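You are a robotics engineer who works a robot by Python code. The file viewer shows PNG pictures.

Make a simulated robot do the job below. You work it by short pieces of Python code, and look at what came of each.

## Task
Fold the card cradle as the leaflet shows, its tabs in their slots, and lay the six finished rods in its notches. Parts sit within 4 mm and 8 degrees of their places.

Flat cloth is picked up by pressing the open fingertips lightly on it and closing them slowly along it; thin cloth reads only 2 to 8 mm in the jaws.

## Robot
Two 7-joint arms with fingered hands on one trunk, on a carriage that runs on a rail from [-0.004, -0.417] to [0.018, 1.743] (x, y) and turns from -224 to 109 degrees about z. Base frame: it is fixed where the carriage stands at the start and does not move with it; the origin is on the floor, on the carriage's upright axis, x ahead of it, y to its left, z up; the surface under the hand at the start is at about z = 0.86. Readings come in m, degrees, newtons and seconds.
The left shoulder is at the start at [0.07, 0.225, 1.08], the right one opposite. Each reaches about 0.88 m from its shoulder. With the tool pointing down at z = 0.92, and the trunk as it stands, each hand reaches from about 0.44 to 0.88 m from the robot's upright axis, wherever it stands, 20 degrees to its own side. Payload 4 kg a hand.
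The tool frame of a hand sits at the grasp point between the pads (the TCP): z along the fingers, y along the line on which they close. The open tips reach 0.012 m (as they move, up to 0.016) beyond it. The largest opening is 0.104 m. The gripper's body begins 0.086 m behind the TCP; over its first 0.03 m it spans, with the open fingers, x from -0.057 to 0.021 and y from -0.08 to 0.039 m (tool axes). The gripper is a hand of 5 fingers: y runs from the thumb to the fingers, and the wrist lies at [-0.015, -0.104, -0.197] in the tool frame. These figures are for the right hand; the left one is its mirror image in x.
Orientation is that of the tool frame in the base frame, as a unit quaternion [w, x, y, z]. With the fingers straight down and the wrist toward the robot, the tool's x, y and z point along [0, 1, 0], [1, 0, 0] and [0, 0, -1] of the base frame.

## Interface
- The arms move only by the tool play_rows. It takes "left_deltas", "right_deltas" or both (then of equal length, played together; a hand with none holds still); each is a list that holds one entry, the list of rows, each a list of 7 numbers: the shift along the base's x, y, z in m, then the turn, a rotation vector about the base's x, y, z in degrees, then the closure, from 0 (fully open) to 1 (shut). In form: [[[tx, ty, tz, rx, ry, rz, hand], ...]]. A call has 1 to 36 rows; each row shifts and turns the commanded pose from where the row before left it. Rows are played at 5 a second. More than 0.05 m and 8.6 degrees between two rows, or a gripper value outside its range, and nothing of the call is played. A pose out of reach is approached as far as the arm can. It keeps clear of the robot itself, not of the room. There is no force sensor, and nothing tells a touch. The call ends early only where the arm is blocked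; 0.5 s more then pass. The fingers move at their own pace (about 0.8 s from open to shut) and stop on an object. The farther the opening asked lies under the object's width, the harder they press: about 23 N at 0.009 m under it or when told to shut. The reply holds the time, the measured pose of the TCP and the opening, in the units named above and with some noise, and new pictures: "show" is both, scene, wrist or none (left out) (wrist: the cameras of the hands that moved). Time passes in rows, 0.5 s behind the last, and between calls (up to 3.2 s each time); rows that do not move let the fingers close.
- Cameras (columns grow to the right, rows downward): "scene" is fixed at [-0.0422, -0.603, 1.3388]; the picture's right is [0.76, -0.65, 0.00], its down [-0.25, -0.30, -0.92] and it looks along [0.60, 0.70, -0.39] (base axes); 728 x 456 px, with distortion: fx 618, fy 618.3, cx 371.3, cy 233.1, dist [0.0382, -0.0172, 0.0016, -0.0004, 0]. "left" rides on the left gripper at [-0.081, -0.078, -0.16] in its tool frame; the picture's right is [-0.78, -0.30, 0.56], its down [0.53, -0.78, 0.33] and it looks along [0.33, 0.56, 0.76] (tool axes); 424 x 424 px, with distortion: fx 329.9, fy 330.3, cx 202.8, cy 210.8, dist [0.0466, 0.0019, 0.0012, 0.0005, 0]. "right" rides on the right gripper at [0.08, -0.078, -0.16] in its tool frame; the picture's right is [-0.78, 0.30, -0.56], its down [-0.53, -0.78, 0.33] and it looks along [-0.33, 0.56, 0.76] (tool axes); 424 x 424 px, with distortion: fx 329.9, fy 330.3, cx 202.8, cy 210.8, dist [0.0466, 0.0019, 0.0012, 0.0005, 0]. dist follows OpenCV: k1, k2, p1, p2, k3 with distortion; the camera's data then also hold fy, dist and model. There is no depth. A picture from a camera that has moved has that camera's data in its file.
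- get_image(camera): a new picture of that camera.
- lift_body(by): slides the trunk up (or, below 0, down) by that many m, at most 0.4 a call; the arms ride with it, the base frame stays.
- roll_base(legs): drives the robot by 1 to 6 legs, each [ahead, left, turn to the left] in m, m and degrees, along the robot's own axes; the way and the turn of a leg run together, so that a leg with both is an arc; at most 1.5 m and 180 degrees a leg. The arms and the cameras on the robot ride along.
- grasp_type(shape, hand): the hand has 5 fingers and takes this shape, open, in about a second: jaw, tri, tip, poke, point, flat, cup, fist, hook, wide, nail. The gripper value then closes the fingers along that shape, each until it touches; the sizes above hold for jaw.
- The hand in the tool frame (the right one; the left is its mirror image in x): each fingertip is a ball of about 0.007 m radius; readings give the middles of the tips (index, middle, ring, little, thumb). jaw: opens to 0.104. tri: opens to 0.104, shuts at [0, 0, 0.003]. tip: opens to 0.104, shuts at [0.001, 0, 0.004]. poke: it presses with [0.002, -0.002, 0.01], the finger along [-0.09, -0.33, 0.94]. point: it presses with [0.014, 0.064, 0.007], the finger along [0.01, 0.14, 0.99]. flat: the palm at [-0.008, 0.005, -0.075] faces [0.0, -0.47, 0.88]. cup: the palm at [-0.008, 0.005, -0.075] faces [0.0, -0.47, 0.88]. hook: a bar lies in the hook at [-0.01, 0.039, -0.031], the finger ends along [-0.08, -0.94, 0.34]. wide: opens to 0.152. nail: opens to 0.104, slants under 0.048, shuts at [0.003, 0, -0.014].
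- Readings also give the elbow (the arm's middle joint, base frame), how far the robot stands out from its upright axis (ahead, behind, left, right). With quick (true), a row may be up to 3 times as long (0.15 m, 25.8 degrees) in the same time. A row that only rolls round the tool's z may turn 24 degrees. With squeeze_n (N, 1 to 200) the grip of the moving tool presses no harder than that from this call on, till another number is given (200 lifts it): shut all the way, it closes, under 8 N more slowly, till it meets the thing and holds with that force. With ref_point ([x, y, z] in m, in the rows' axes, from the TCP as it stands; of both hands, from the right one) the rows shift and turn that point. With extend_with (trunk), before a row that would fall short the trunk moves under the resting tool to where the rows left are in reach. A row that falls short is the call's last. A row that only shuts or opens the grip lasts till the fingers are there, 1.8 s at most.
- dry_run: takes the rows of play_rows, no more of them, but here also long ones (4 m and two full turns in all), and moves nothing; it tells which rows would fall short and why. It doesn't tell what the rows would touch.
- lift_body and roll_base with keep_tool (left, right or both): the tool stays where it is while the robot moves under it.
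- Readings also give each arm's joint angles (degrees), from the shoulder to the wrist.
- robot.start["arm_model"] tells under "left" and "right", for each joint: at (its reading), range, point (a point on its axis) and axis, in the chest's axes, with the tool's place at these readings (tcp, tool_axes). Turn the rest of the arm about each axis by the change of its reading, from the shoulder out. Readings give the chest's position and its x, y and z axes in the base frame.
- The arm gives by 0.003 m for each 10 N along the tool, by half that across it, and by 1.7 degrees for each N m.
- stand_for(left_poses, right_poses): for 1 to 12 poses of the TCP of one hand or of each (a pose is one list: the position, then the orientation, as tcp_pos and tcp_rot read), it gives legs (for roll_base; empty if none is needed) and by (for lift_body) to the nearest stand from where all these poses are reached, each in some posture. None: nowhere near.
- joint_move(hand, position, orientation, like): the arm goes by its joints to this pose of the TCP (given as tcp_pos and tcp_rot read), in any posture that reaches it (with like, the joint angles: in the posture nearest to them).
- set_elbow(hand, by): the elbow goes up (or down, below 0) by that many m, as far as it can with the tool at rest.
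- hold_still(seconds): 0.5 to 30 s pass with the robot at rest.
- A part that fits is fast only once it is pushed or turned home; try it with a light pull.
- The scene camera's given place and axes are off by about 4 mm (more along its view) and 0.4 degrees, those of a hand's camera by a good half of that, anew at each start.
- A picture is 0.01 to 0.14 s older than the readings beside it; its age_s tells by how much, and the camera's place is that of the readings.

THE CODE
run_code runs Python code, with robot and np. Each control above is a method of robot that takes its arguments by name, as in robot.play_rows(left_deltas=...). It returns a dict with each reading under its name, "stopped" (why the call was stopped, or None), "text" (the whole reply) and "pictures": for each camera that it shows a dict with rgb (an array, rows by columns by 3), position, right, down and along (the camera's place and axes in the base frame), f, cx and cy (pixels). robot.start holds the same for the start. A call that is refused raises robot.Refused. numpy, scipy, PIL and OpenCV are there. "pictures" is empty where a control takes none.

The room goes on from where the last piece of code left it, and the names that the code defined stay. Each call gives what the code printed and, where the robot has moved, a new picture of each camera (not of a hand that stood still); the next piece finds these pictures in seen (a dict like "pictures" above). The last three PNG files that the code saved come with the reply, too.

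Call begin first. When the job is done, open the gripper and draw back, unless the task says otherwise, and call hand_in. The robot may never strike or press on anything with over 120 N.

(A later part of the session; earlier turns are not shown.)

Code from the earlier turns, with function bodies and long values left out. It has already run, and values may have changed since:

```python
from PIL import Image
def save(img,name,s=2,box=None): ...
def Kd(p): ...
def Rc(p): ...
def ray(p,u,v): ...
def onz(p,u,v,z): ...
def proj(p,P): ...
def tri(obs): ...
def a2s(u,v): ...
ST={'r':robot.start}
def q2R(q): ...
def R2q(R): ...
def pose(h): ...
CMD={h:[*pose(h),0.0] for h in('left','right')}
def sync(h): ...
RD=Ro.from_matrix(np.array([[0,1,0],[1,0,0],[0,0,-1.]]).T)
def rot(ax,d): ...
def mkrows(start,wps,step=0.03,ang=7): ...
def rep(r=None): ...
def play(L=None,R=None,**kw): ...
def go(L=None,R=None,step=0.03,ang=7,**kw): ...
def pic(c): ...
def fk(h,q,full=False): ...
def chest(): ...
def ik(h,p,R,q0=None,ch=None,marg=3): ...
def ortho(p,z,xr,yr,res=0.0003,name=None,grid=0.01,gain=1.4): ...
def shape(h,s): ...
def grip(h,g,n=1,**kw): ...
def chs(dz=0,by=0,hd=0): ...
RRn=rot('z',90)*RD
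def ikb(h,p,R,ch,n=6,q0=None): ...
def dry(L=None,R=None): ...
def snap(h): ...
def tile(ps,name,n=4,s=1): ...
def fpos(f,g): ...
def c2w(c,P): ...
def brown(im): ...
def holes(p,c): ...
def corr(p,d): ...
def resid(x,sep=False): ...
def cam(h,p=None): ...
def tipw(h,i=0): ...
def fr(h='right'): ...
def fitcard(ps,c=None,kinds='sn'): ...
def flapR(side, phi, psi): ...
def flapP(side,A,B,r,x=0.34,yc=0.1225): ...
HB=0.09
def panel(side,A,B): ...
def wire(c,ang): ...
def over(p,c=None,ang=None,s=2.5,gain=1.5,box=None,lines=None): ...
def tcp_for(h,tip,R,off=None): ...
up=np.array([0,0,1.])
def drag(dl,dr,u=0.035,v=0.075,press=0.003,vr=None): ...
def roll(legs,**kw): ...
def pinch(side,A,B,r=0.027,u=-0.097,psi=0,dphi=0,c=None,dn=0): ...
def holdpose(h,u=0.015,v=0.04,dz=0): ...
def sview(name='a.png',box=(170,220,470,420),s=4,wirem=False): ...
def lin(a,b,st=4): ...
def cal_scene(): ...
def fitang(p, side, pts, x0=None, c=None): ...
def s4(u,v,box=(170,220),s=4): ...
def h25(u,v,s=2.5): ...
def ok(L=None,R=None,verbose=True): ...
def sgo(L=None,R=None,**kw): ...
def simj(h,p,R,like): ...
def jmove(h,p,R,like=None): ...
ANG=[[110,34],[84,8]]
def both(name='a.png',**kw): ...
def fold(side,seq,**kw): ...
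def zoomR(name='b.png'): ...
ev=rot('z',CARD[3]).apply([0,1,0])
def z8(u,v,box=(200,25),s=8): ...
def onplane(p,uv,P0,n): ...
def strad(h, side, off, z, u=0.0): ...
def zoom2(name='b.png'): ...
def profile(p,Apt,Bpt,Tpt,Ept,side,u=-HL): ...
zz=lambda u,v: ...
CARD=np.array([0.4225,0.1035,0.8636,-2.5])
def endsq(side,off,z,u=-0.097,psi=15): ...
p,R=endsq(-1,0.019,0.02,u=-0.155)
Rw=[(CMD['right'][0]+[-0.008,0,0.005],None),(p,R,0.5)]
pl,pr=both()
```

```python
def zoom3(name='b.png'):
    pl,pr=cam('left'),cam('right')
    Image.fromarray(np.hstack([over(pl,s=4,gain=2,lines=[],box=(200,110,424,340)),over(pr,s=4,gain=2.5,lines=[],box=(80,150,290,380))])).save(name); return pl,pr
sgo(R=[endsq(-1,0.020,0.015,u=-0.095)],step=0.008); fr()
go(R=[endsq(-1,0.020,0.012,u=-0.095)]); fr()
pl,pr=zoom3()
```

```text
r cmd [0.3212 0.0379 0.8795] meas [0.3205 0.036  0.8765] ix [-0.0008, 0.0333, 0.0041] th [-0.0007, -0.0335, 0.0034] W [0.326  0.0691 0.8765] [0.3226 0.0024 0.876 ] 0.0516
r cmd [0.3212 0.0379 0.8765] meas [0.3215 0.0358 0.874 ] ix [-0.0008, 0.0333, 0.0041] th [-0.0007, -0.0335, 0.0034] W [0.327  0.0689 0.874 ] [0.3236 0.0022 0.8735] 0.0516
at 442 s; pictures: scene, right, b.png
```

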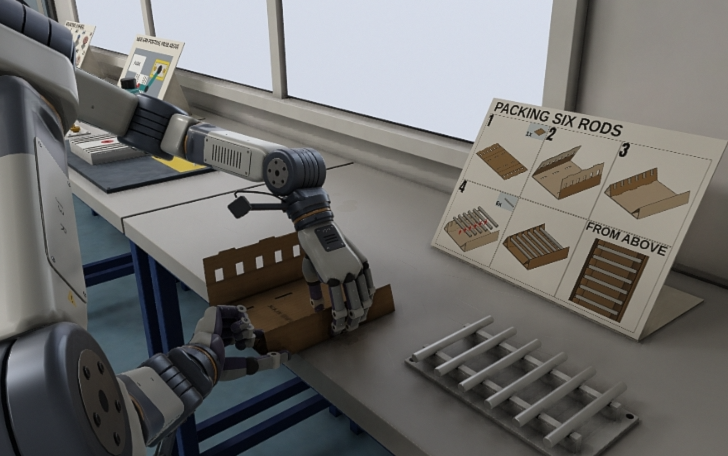

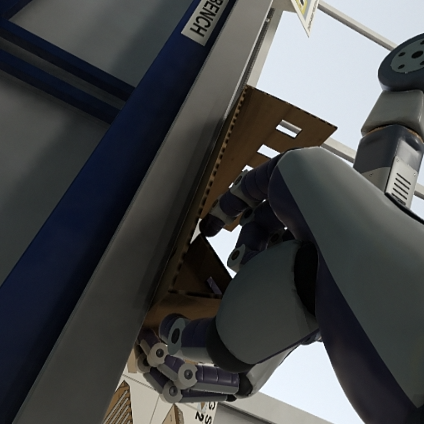

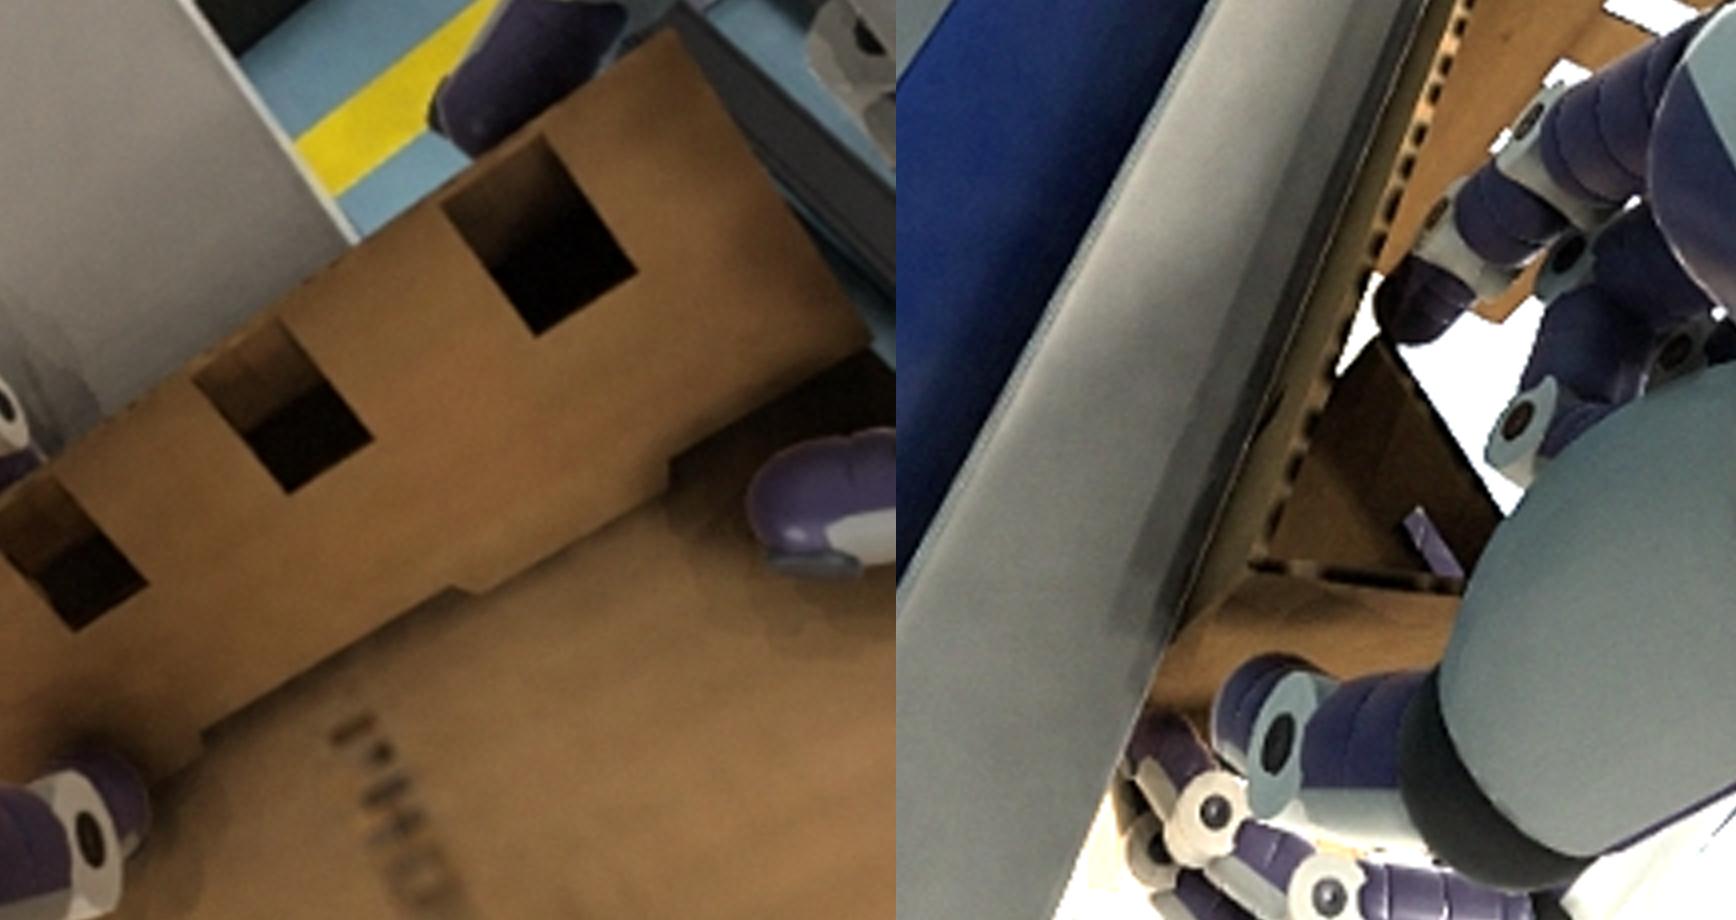

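```python
go(R=[endsq(-1,0.0185,0.0115,u=-0.094)])
grip('right',0.69,2,squeeze_n=200); fr(); zoom3('a.png')
grip('right',0.76,2); fr(); pl,pr=zoom3('b.png'); fr('left')
```

```text
r cmd [0.3221 0.0363 0.876 ] meas [0.3216 0.0345 0.8744] ix [0.0009, 0.0197, 0.0037] th [-0.0008, -0.0233, 0.0029] W [0.3257 0.0541 0.8727] [0.3236 0.0111 0.8742] 0.0288
r cmd [0.3221 0.0363 0.876 ] meas [0.3221 0.0346 0.8746] ix [0.0009, 0.0197, 0.0037] th [0.0002, -0.0224, 0.0025] W [0.3262 0.0542 0.8729] [0.3236 0.0121 0.8736] 0.0283
l cmd [0.4224 0.0297 0.8751] meas [0.4196 0.0308 0.8762] ix [-0.0056, 0.0204, 0.0041] th [0.0003, -0.0208, 0.0018] W [0.4128 0.0108 0.872 ] [0.4211 0.0516 0.8745] 0.0296
at 445 s; pictures: scene, right, left, a.png, b.png
```

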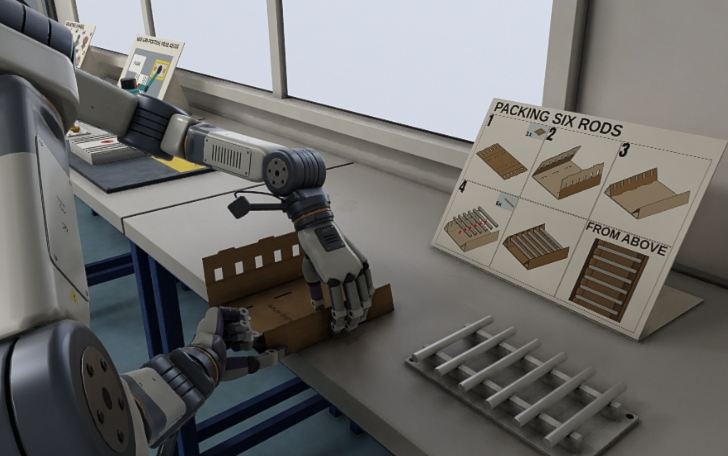

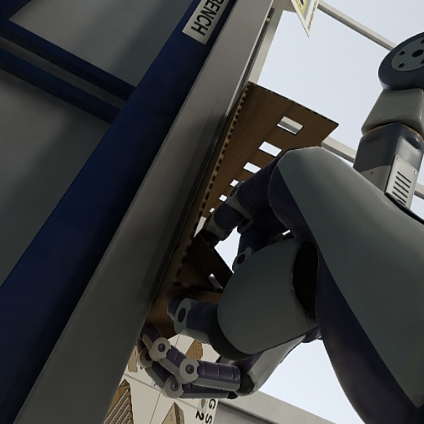

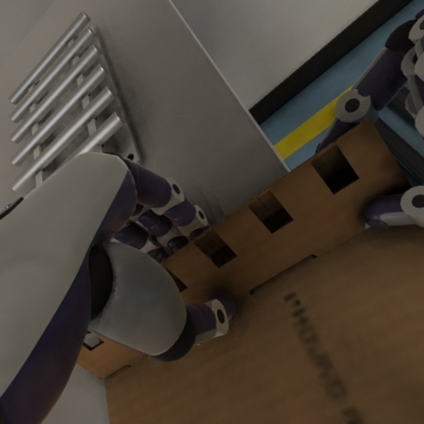

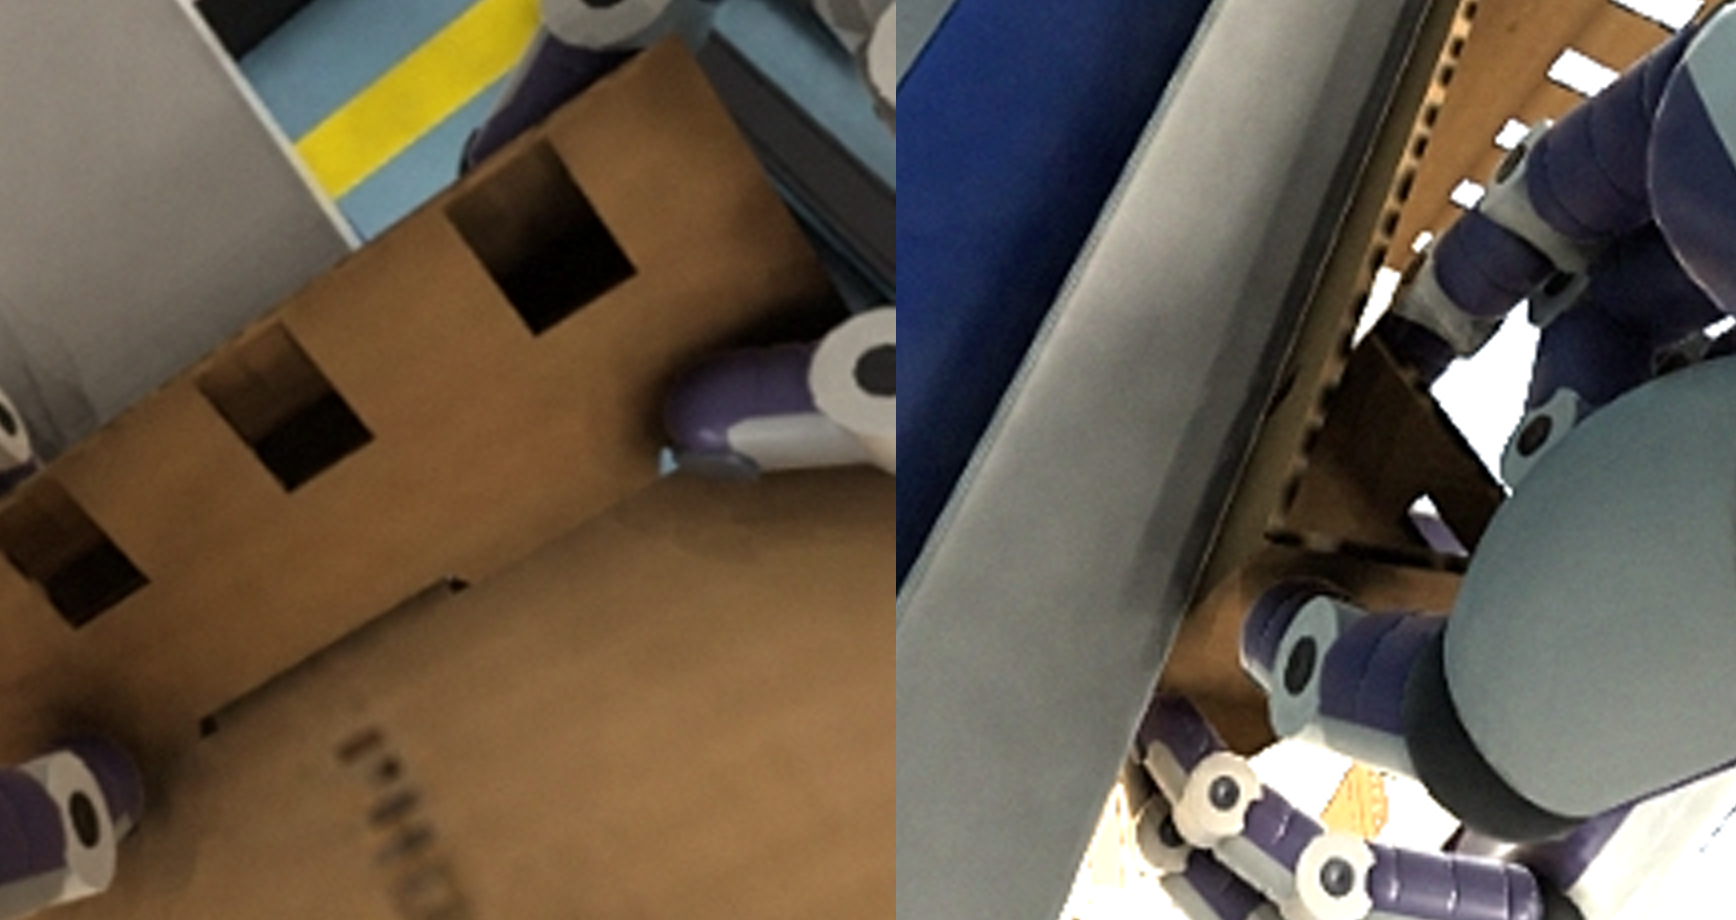

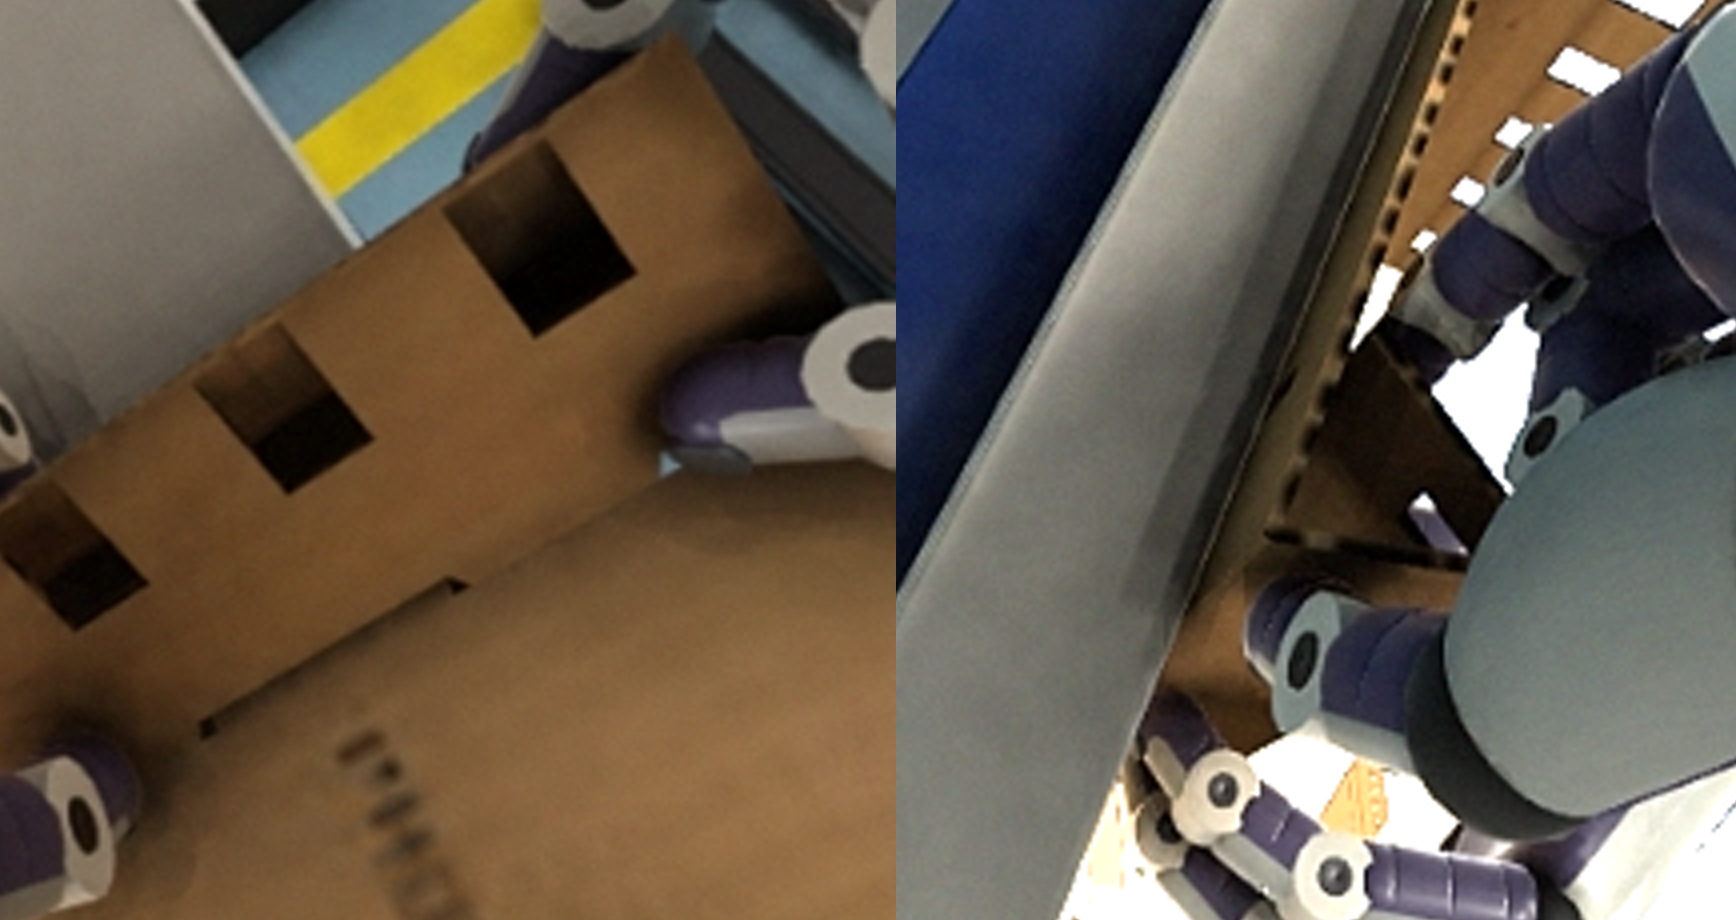

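```python
go(L=[(CMD['left'][0]-0.0025*up,None)],R=[(CMD['right'][0]-0.0015*up,None)]); fr(); fr('left'); zoom3('a.png')
grip('right',0.55,2)
go(R=[(CMD['right'][0]+0.003*up,None)])
sgo(R=[endsq(-1,0.019,0.02,u=-0.155)],step=0.01)
p,R=pinch(-1,108,100,u=-0.152); sgo(R=[(p,R,0.5)])
pl,pr=zoom2('b.png'); fr('left')
```

```text
r cmd [0.3221 0.0363 0.8745] meas [0.3218 0.0346 0.874 ] ix [-0.0003, 0.02, 0.0042] th [0.0002, -0.0224, 0.0025] W [0.3267 0.0544 0.8734] [0.3233 0.0121 0.873 ] 0.0257
l cmd [0.4224 0.0297 0.8726] meas [0.4213 0.0307 0.8745] ix [-0.0056, 0.0204, 0.0041] th [0.0003, -0.0208, 0.0018] W [0.4145 0.0107 0.8703] [0.4228 0.0515 0.8727] 0.0298
l cmd [0.4224 0.0297 0.8726] meas [0.4213 0.0307 0.8745] ix [-0.0056, 0.0204, 0.0041] th [0.0009, -0.0206, 0.0026] W [0.4145 0.0107 0.8703] [0.4234 0.0512 0.8719] 0.0299
at 454 s; pictures: scene, right, a.png, b.png
```

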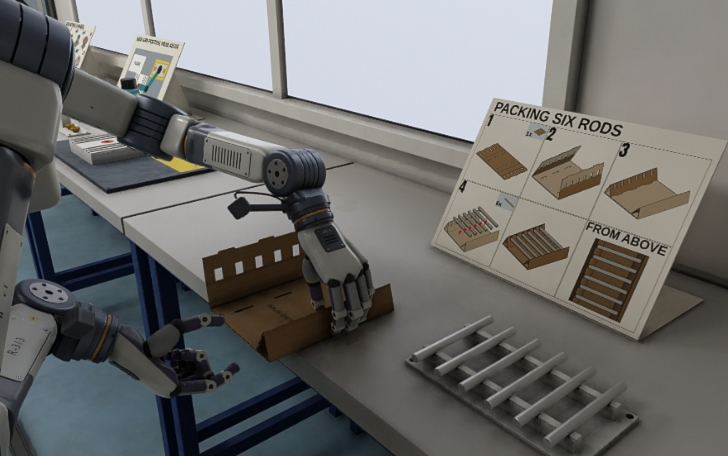

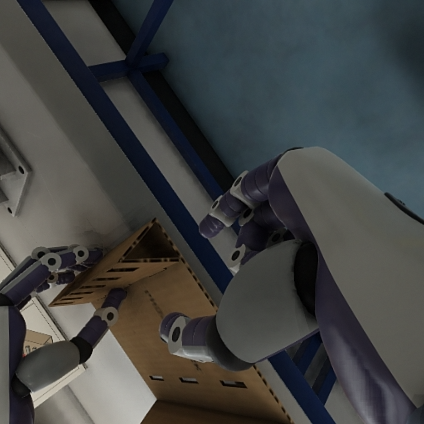

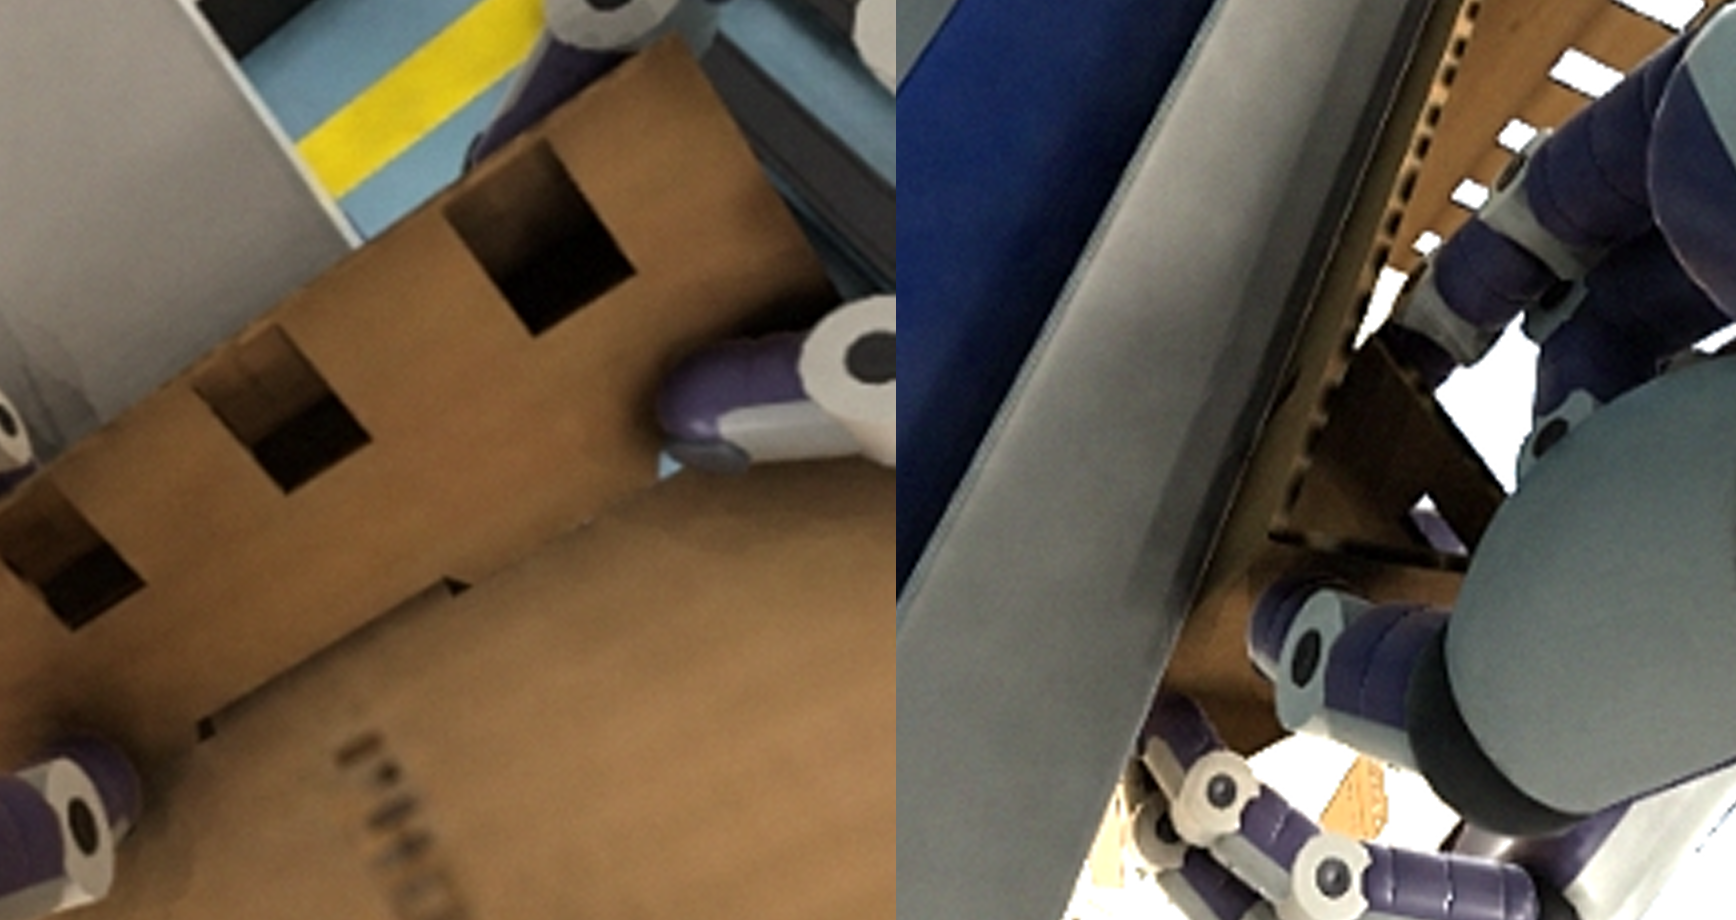

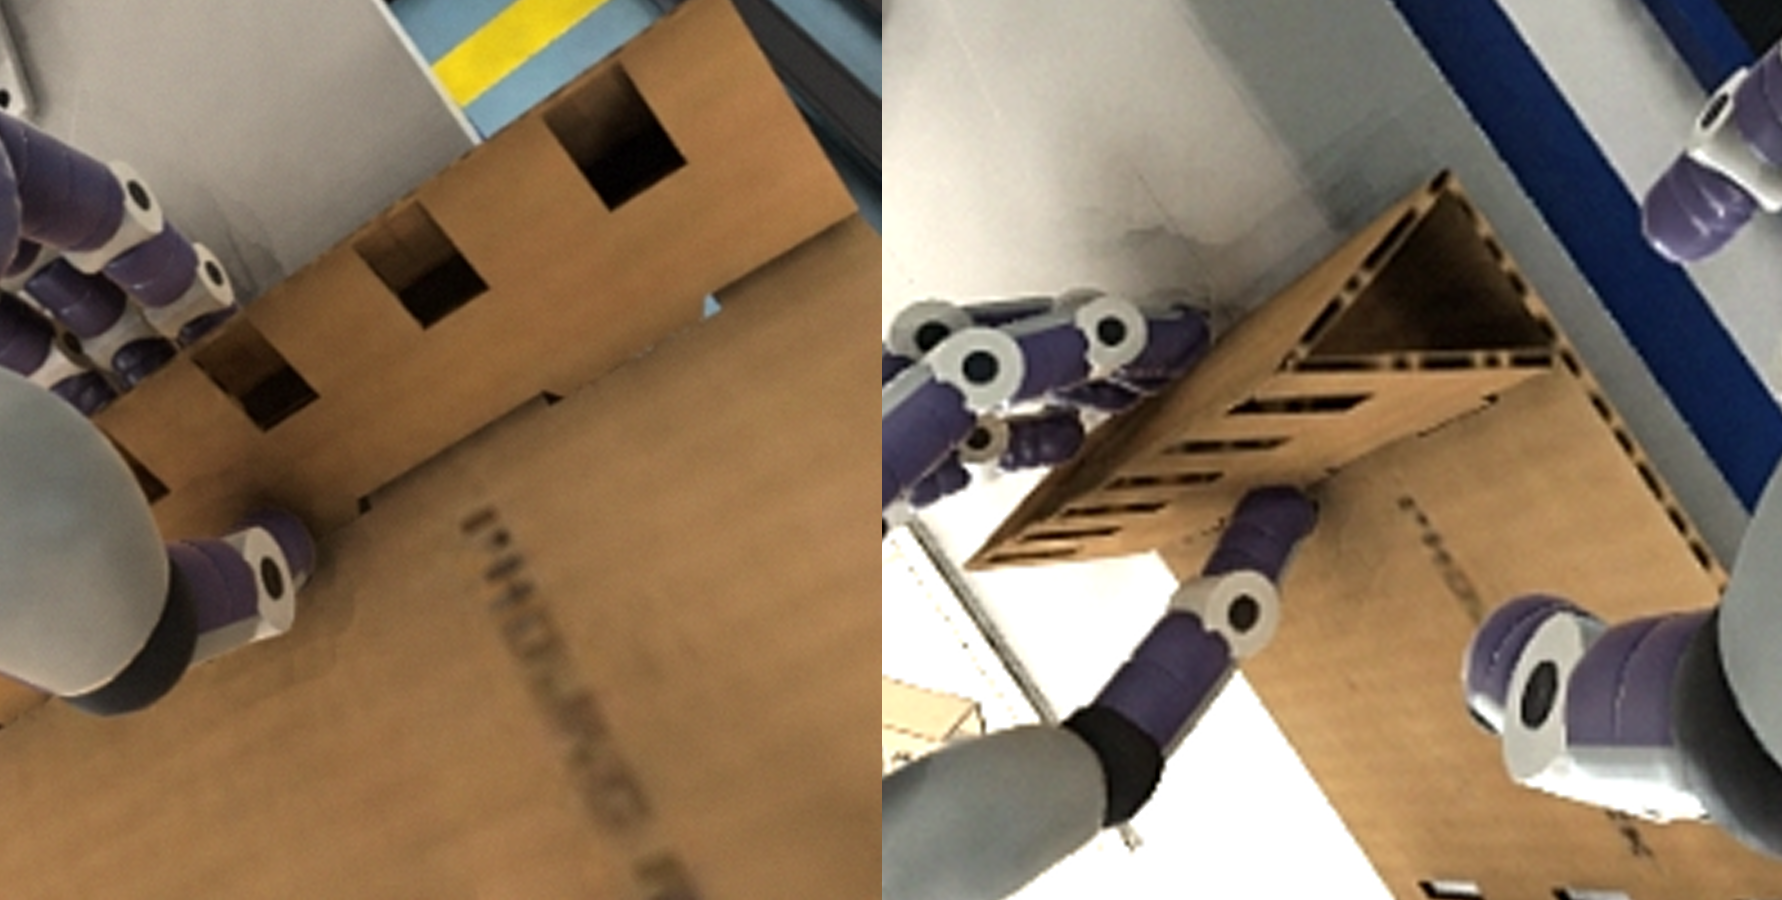

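```python
profile(pr,zz(1447,178),zz(1289,363),zz(1553,359),zz(1722,582),-1)
grip('left',0.66,2); fr('left'); 
grip('left',0.58,2); fr('left'); zoom2('a.png')
grip('left',0.45,2); robot.hold_still(seconds=2); pl,pr=zoom2('b.png')
```

```text
A at [0.3031 0.0182 0.8623] yaw -2.3 apex [ 9.7 39.2] tip [33.2  2.7] len 40.4 43.4 A,B 103.9 133.3
l cmd [0.4224 0.0297 0.8726] meas [0.4206 0.0299 0.8752] ix [-0.0068, 0.0236, 0.0044] th [0.0012, -0.0221, 0.0017] W [0.4125 0.0068 0.8706] [0.423  0.0519 0.8737] 0.0339
l cmd [0.4224 0.0297 0.8726] meas [0.4207 0.0298 0.8754] ix [-0.006, 0.0287, 0.0041] th [0.0004, -0.0342, 0.0034] W [0.4131 0.0015 0.871 ] [0.423  0.064  0.8723] 0.047
at 459 s; pictures: scene, left, a.png, b.png
```

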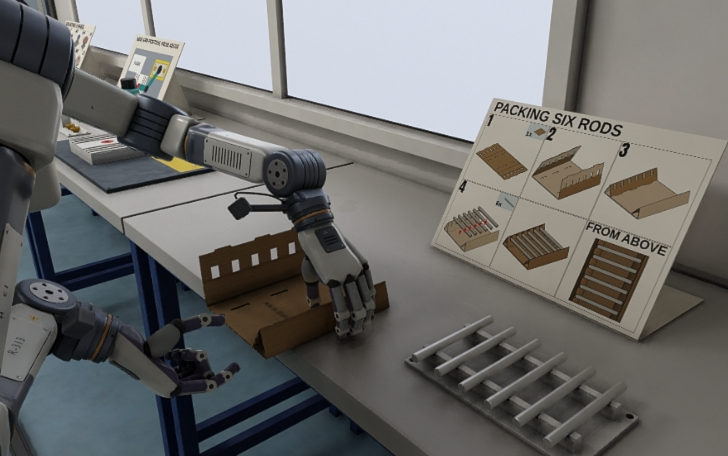

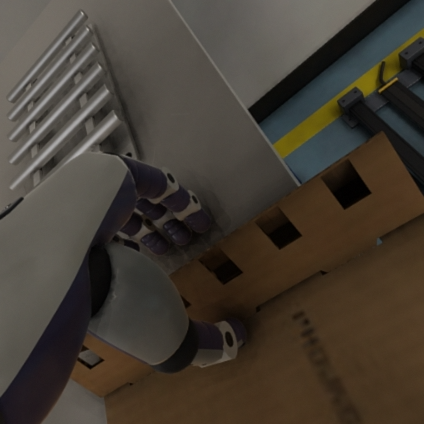

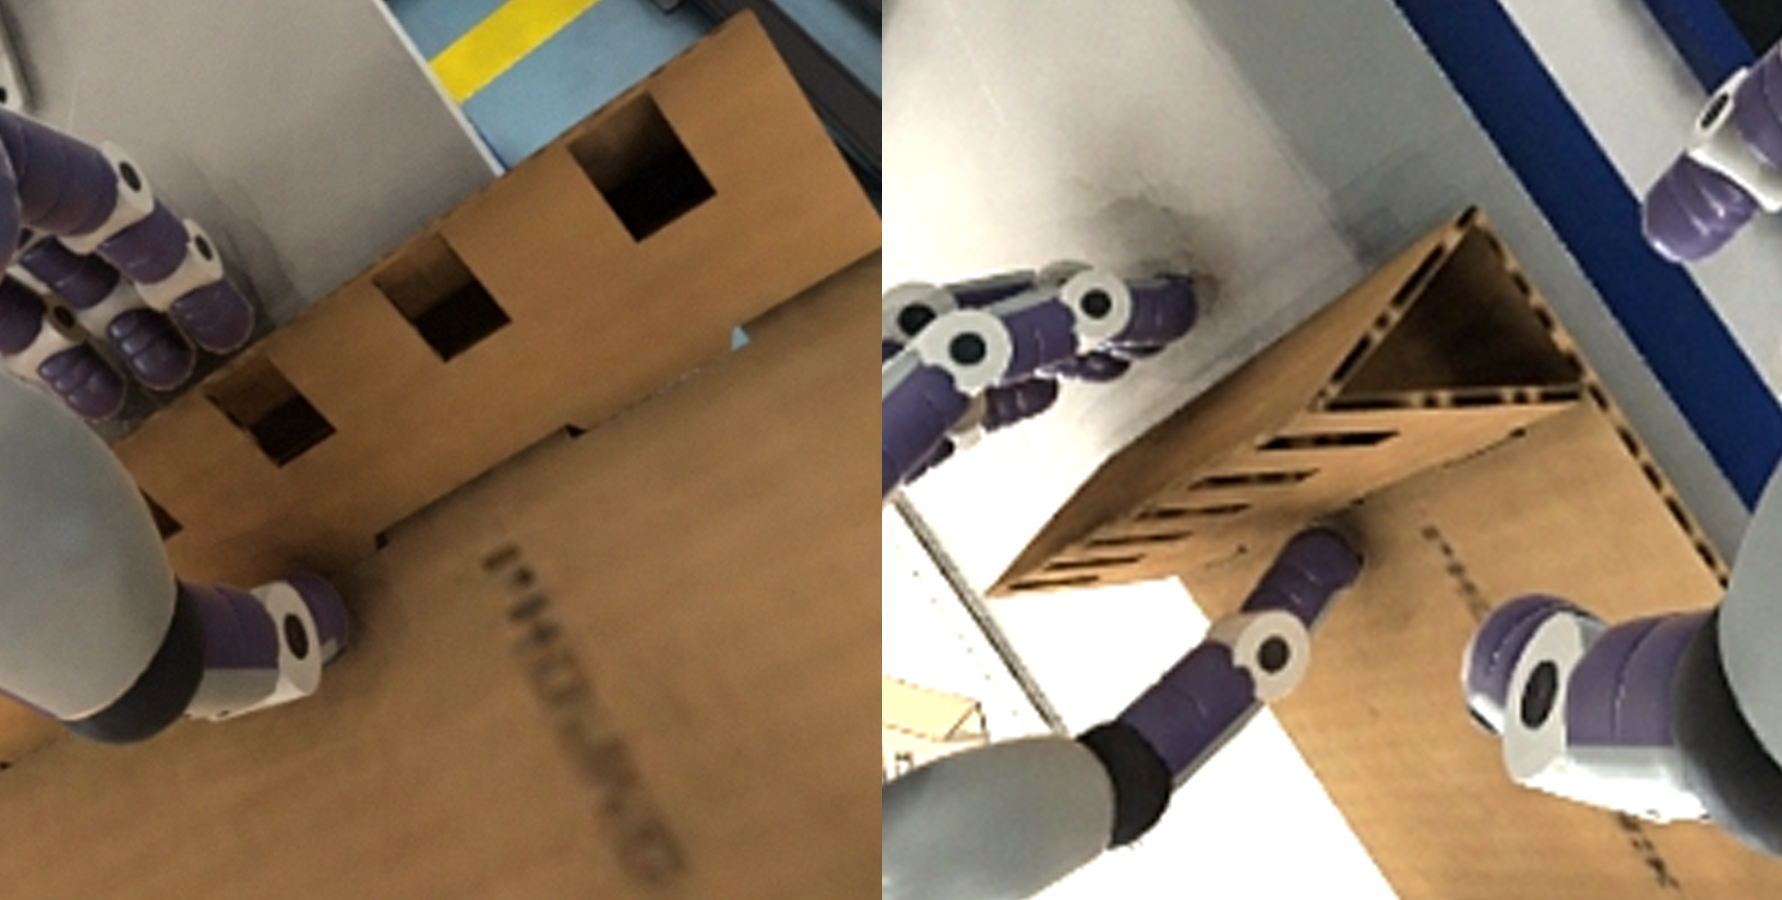

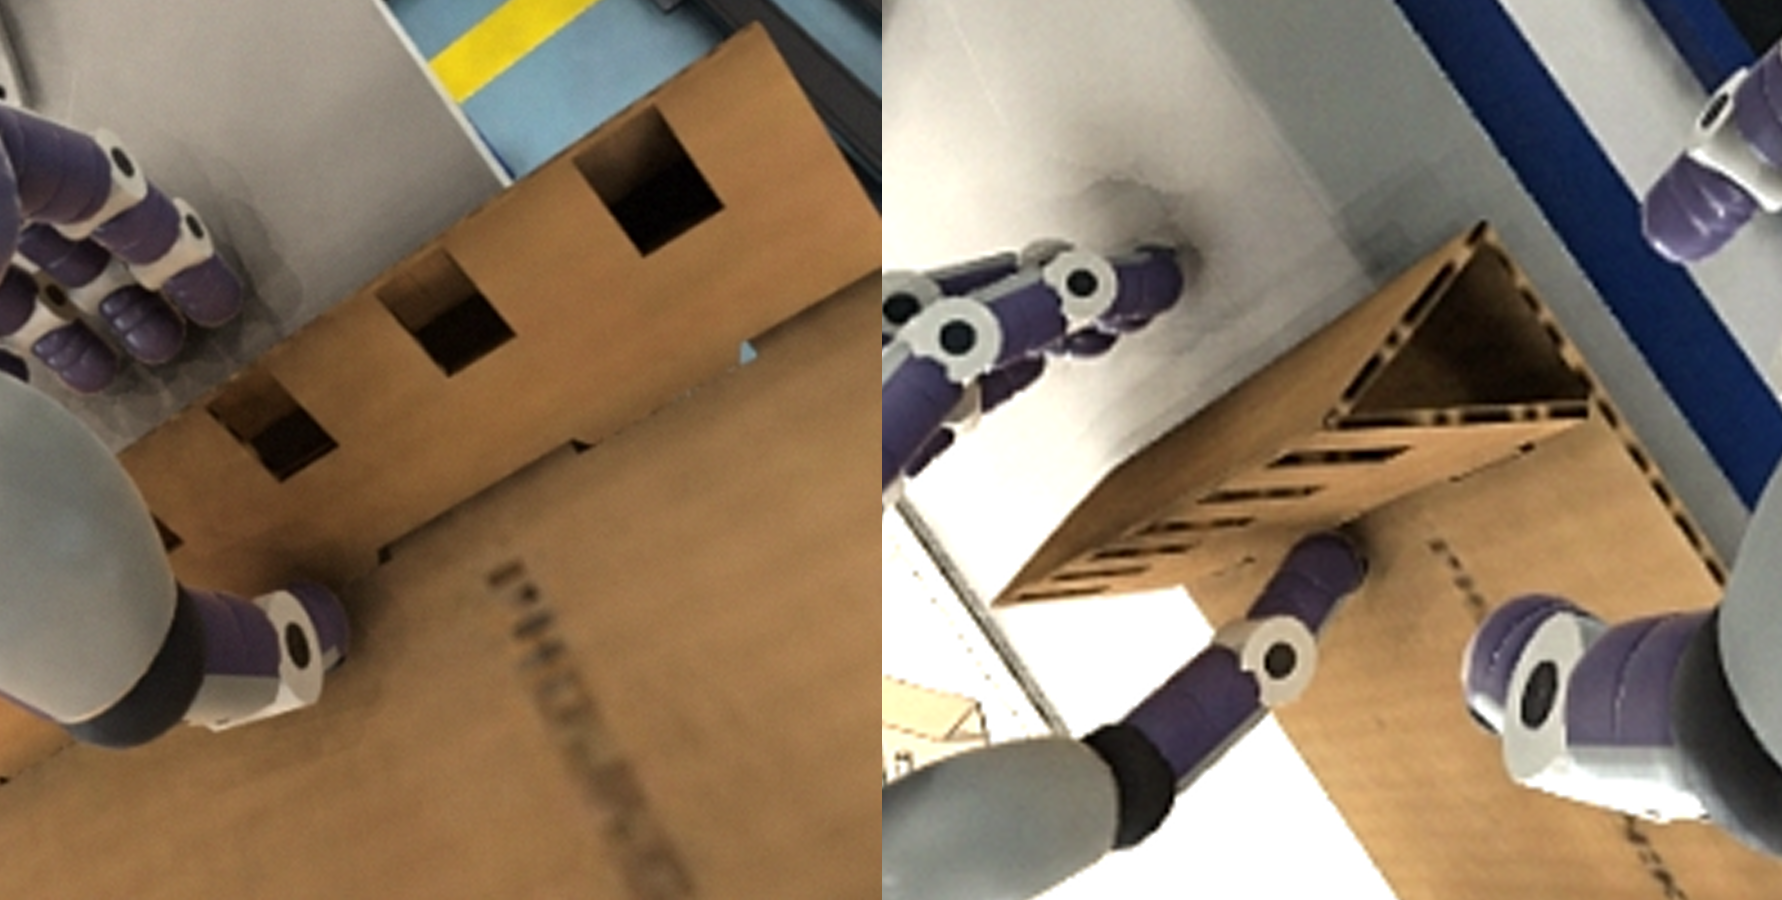

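```python
go(L=[(CMD['left'][0]+0.007*up+0.002*ev,None)],step=0.004)
go(L=[(CMD['left'][0]+0.05*up,None)],step=0.01); robot.hold_still(seconds=3)
pl,pr=zoom2('b.png')
Image.fromarray(over(pr,s=10,gain=2.5,lines=[],box=(100,210,220,320))).save('a.png')
```

```text
at 464 s; pictures: scene, left, b.png, a.png
```

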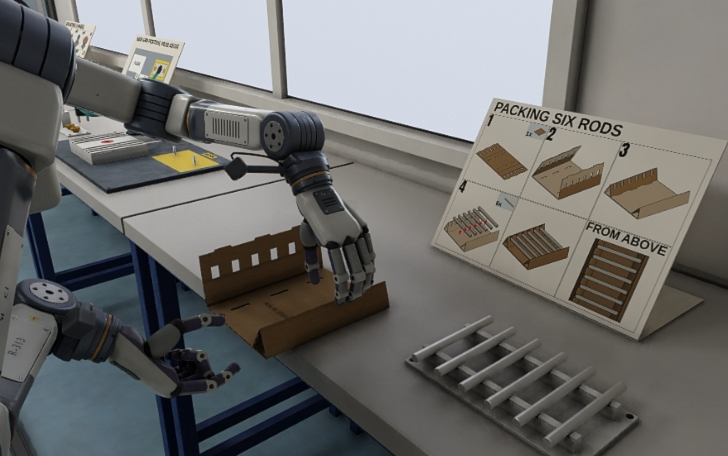

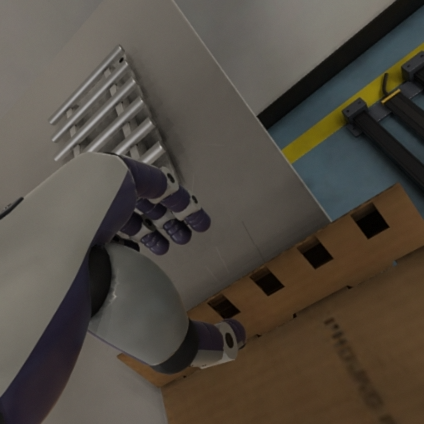

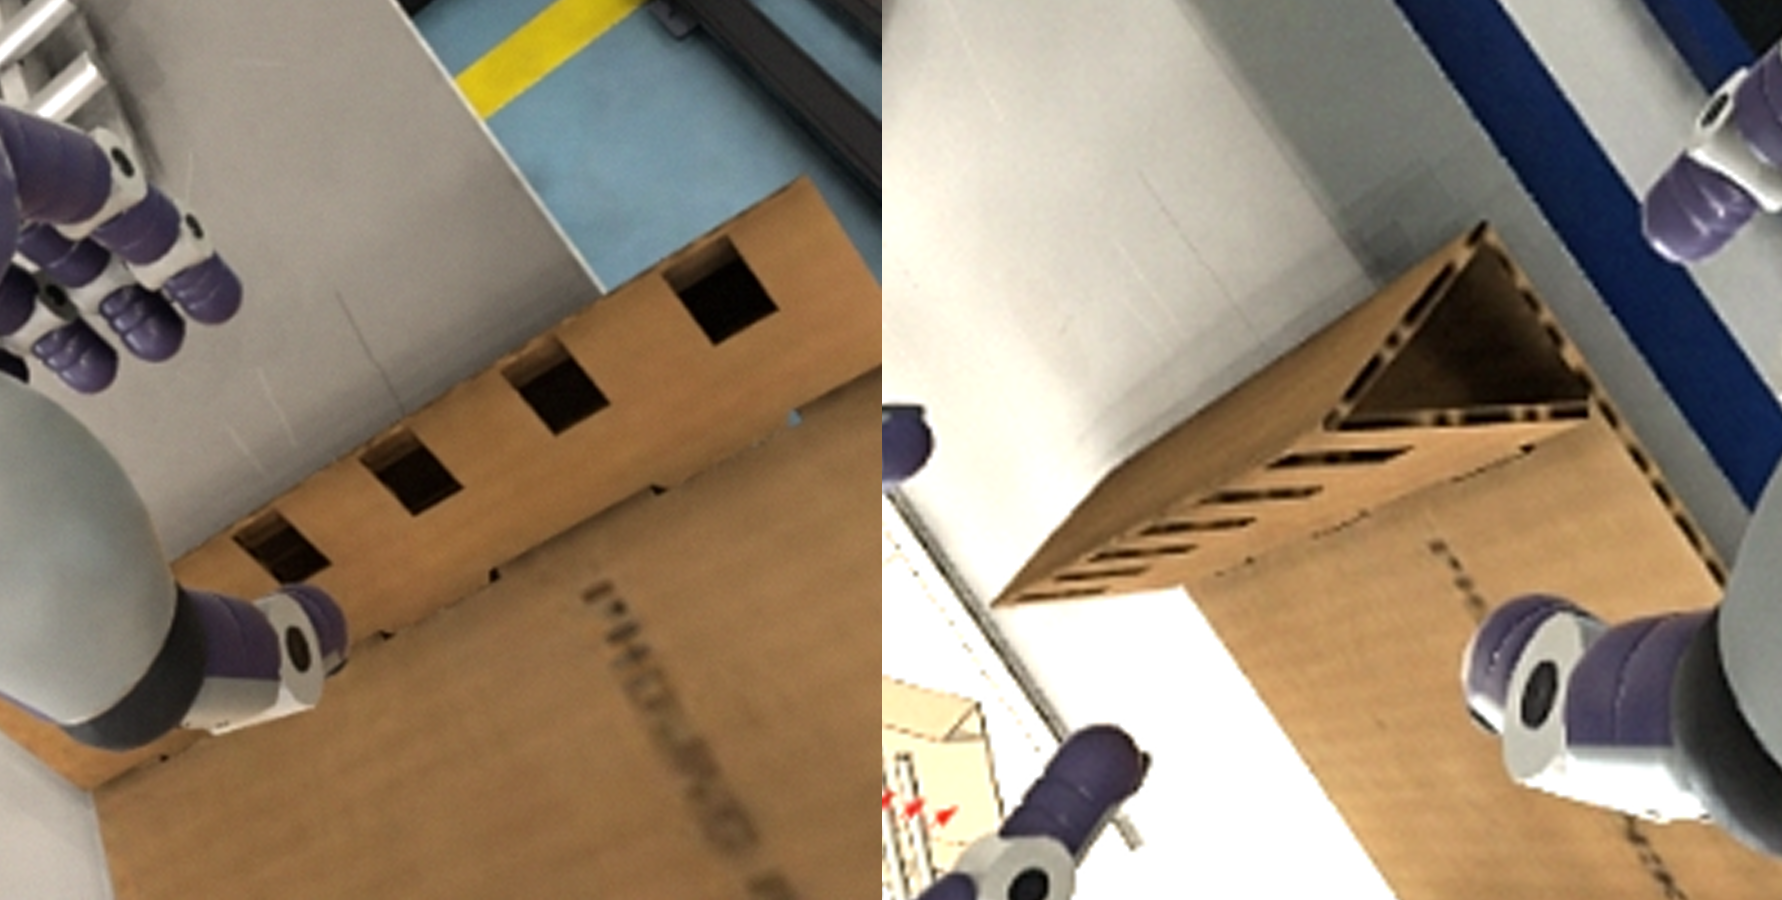

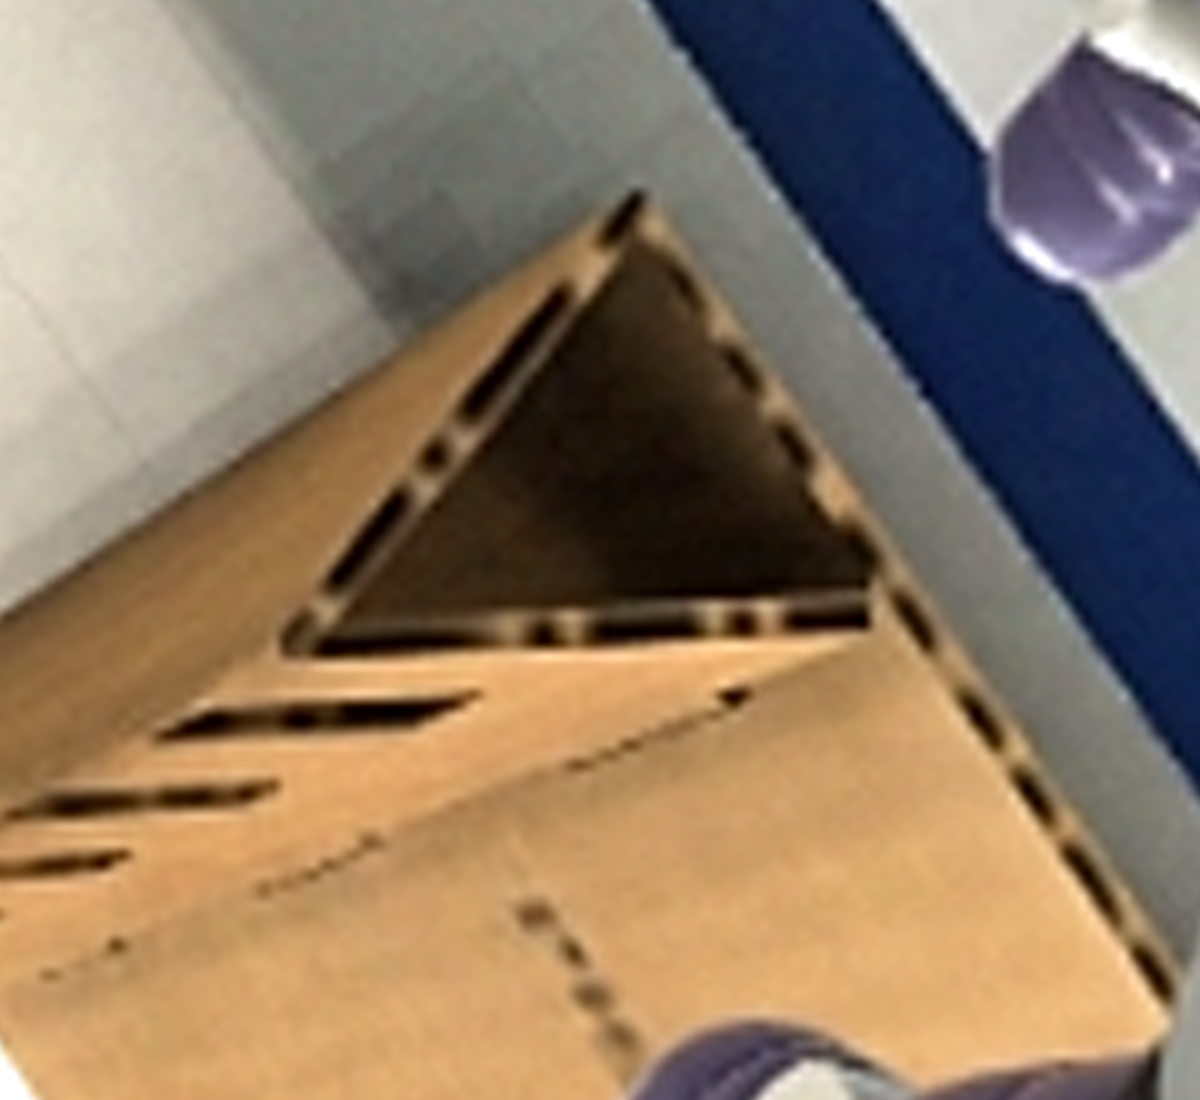

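```python
profile(pr,z8(640,215,(100,210),10),z8(297,640,(100,210),10),z8(868,607,(100,210),10),z8(1160,985,(100,210),10),-1)
ANG[0]=[106,133]
sgo(L=[([0.46,0.12,1.02],rot('z',-80)*RD),([0.47,0.22,1.02],rot('z',-75)*RD)]); shape('left','tip')
pl=cam('left'); CARD=fitcard([pl],[0.422,0.113,0.8636,-1],'s'); CARD=fitcard([pl],CARD,'s')
Image.fromarray(over(pl)).save('a.png')
sgo(L=[([0.48,0.42,1.04],rot('z',-60)*RD)])
Rw=[([0.255,0.02,0.90],flapR(-1,130,0)),([0.27,-0.06,0.93],flapR(-1,110,5)),([0.31,-0.07,0.95],flapR(-1,110,10)),([0.40,-0.07,0.97],flapR(-1,100,35)),([0.47,-0.07,0.99],RRn),([0.47,-0.05,1.05],rot('z',60)*RD)]
print(ok(R=Rw))
```

```text
A at [0.304  0.0283 0.8623] yaw -2.6 apex [ 9.6 39.3] tip [32.3  2.6] len 40.5 43.2 A,B 103.7 134.5
card [ 0.4229  0.1156  0.8636 -2.0068] [2] rms 0.2
card [ 0.4229  0.1156  0.8636 -2.0118] [2] rms 0.21
True
at 472 s; pictures: scene, left, a.png
```

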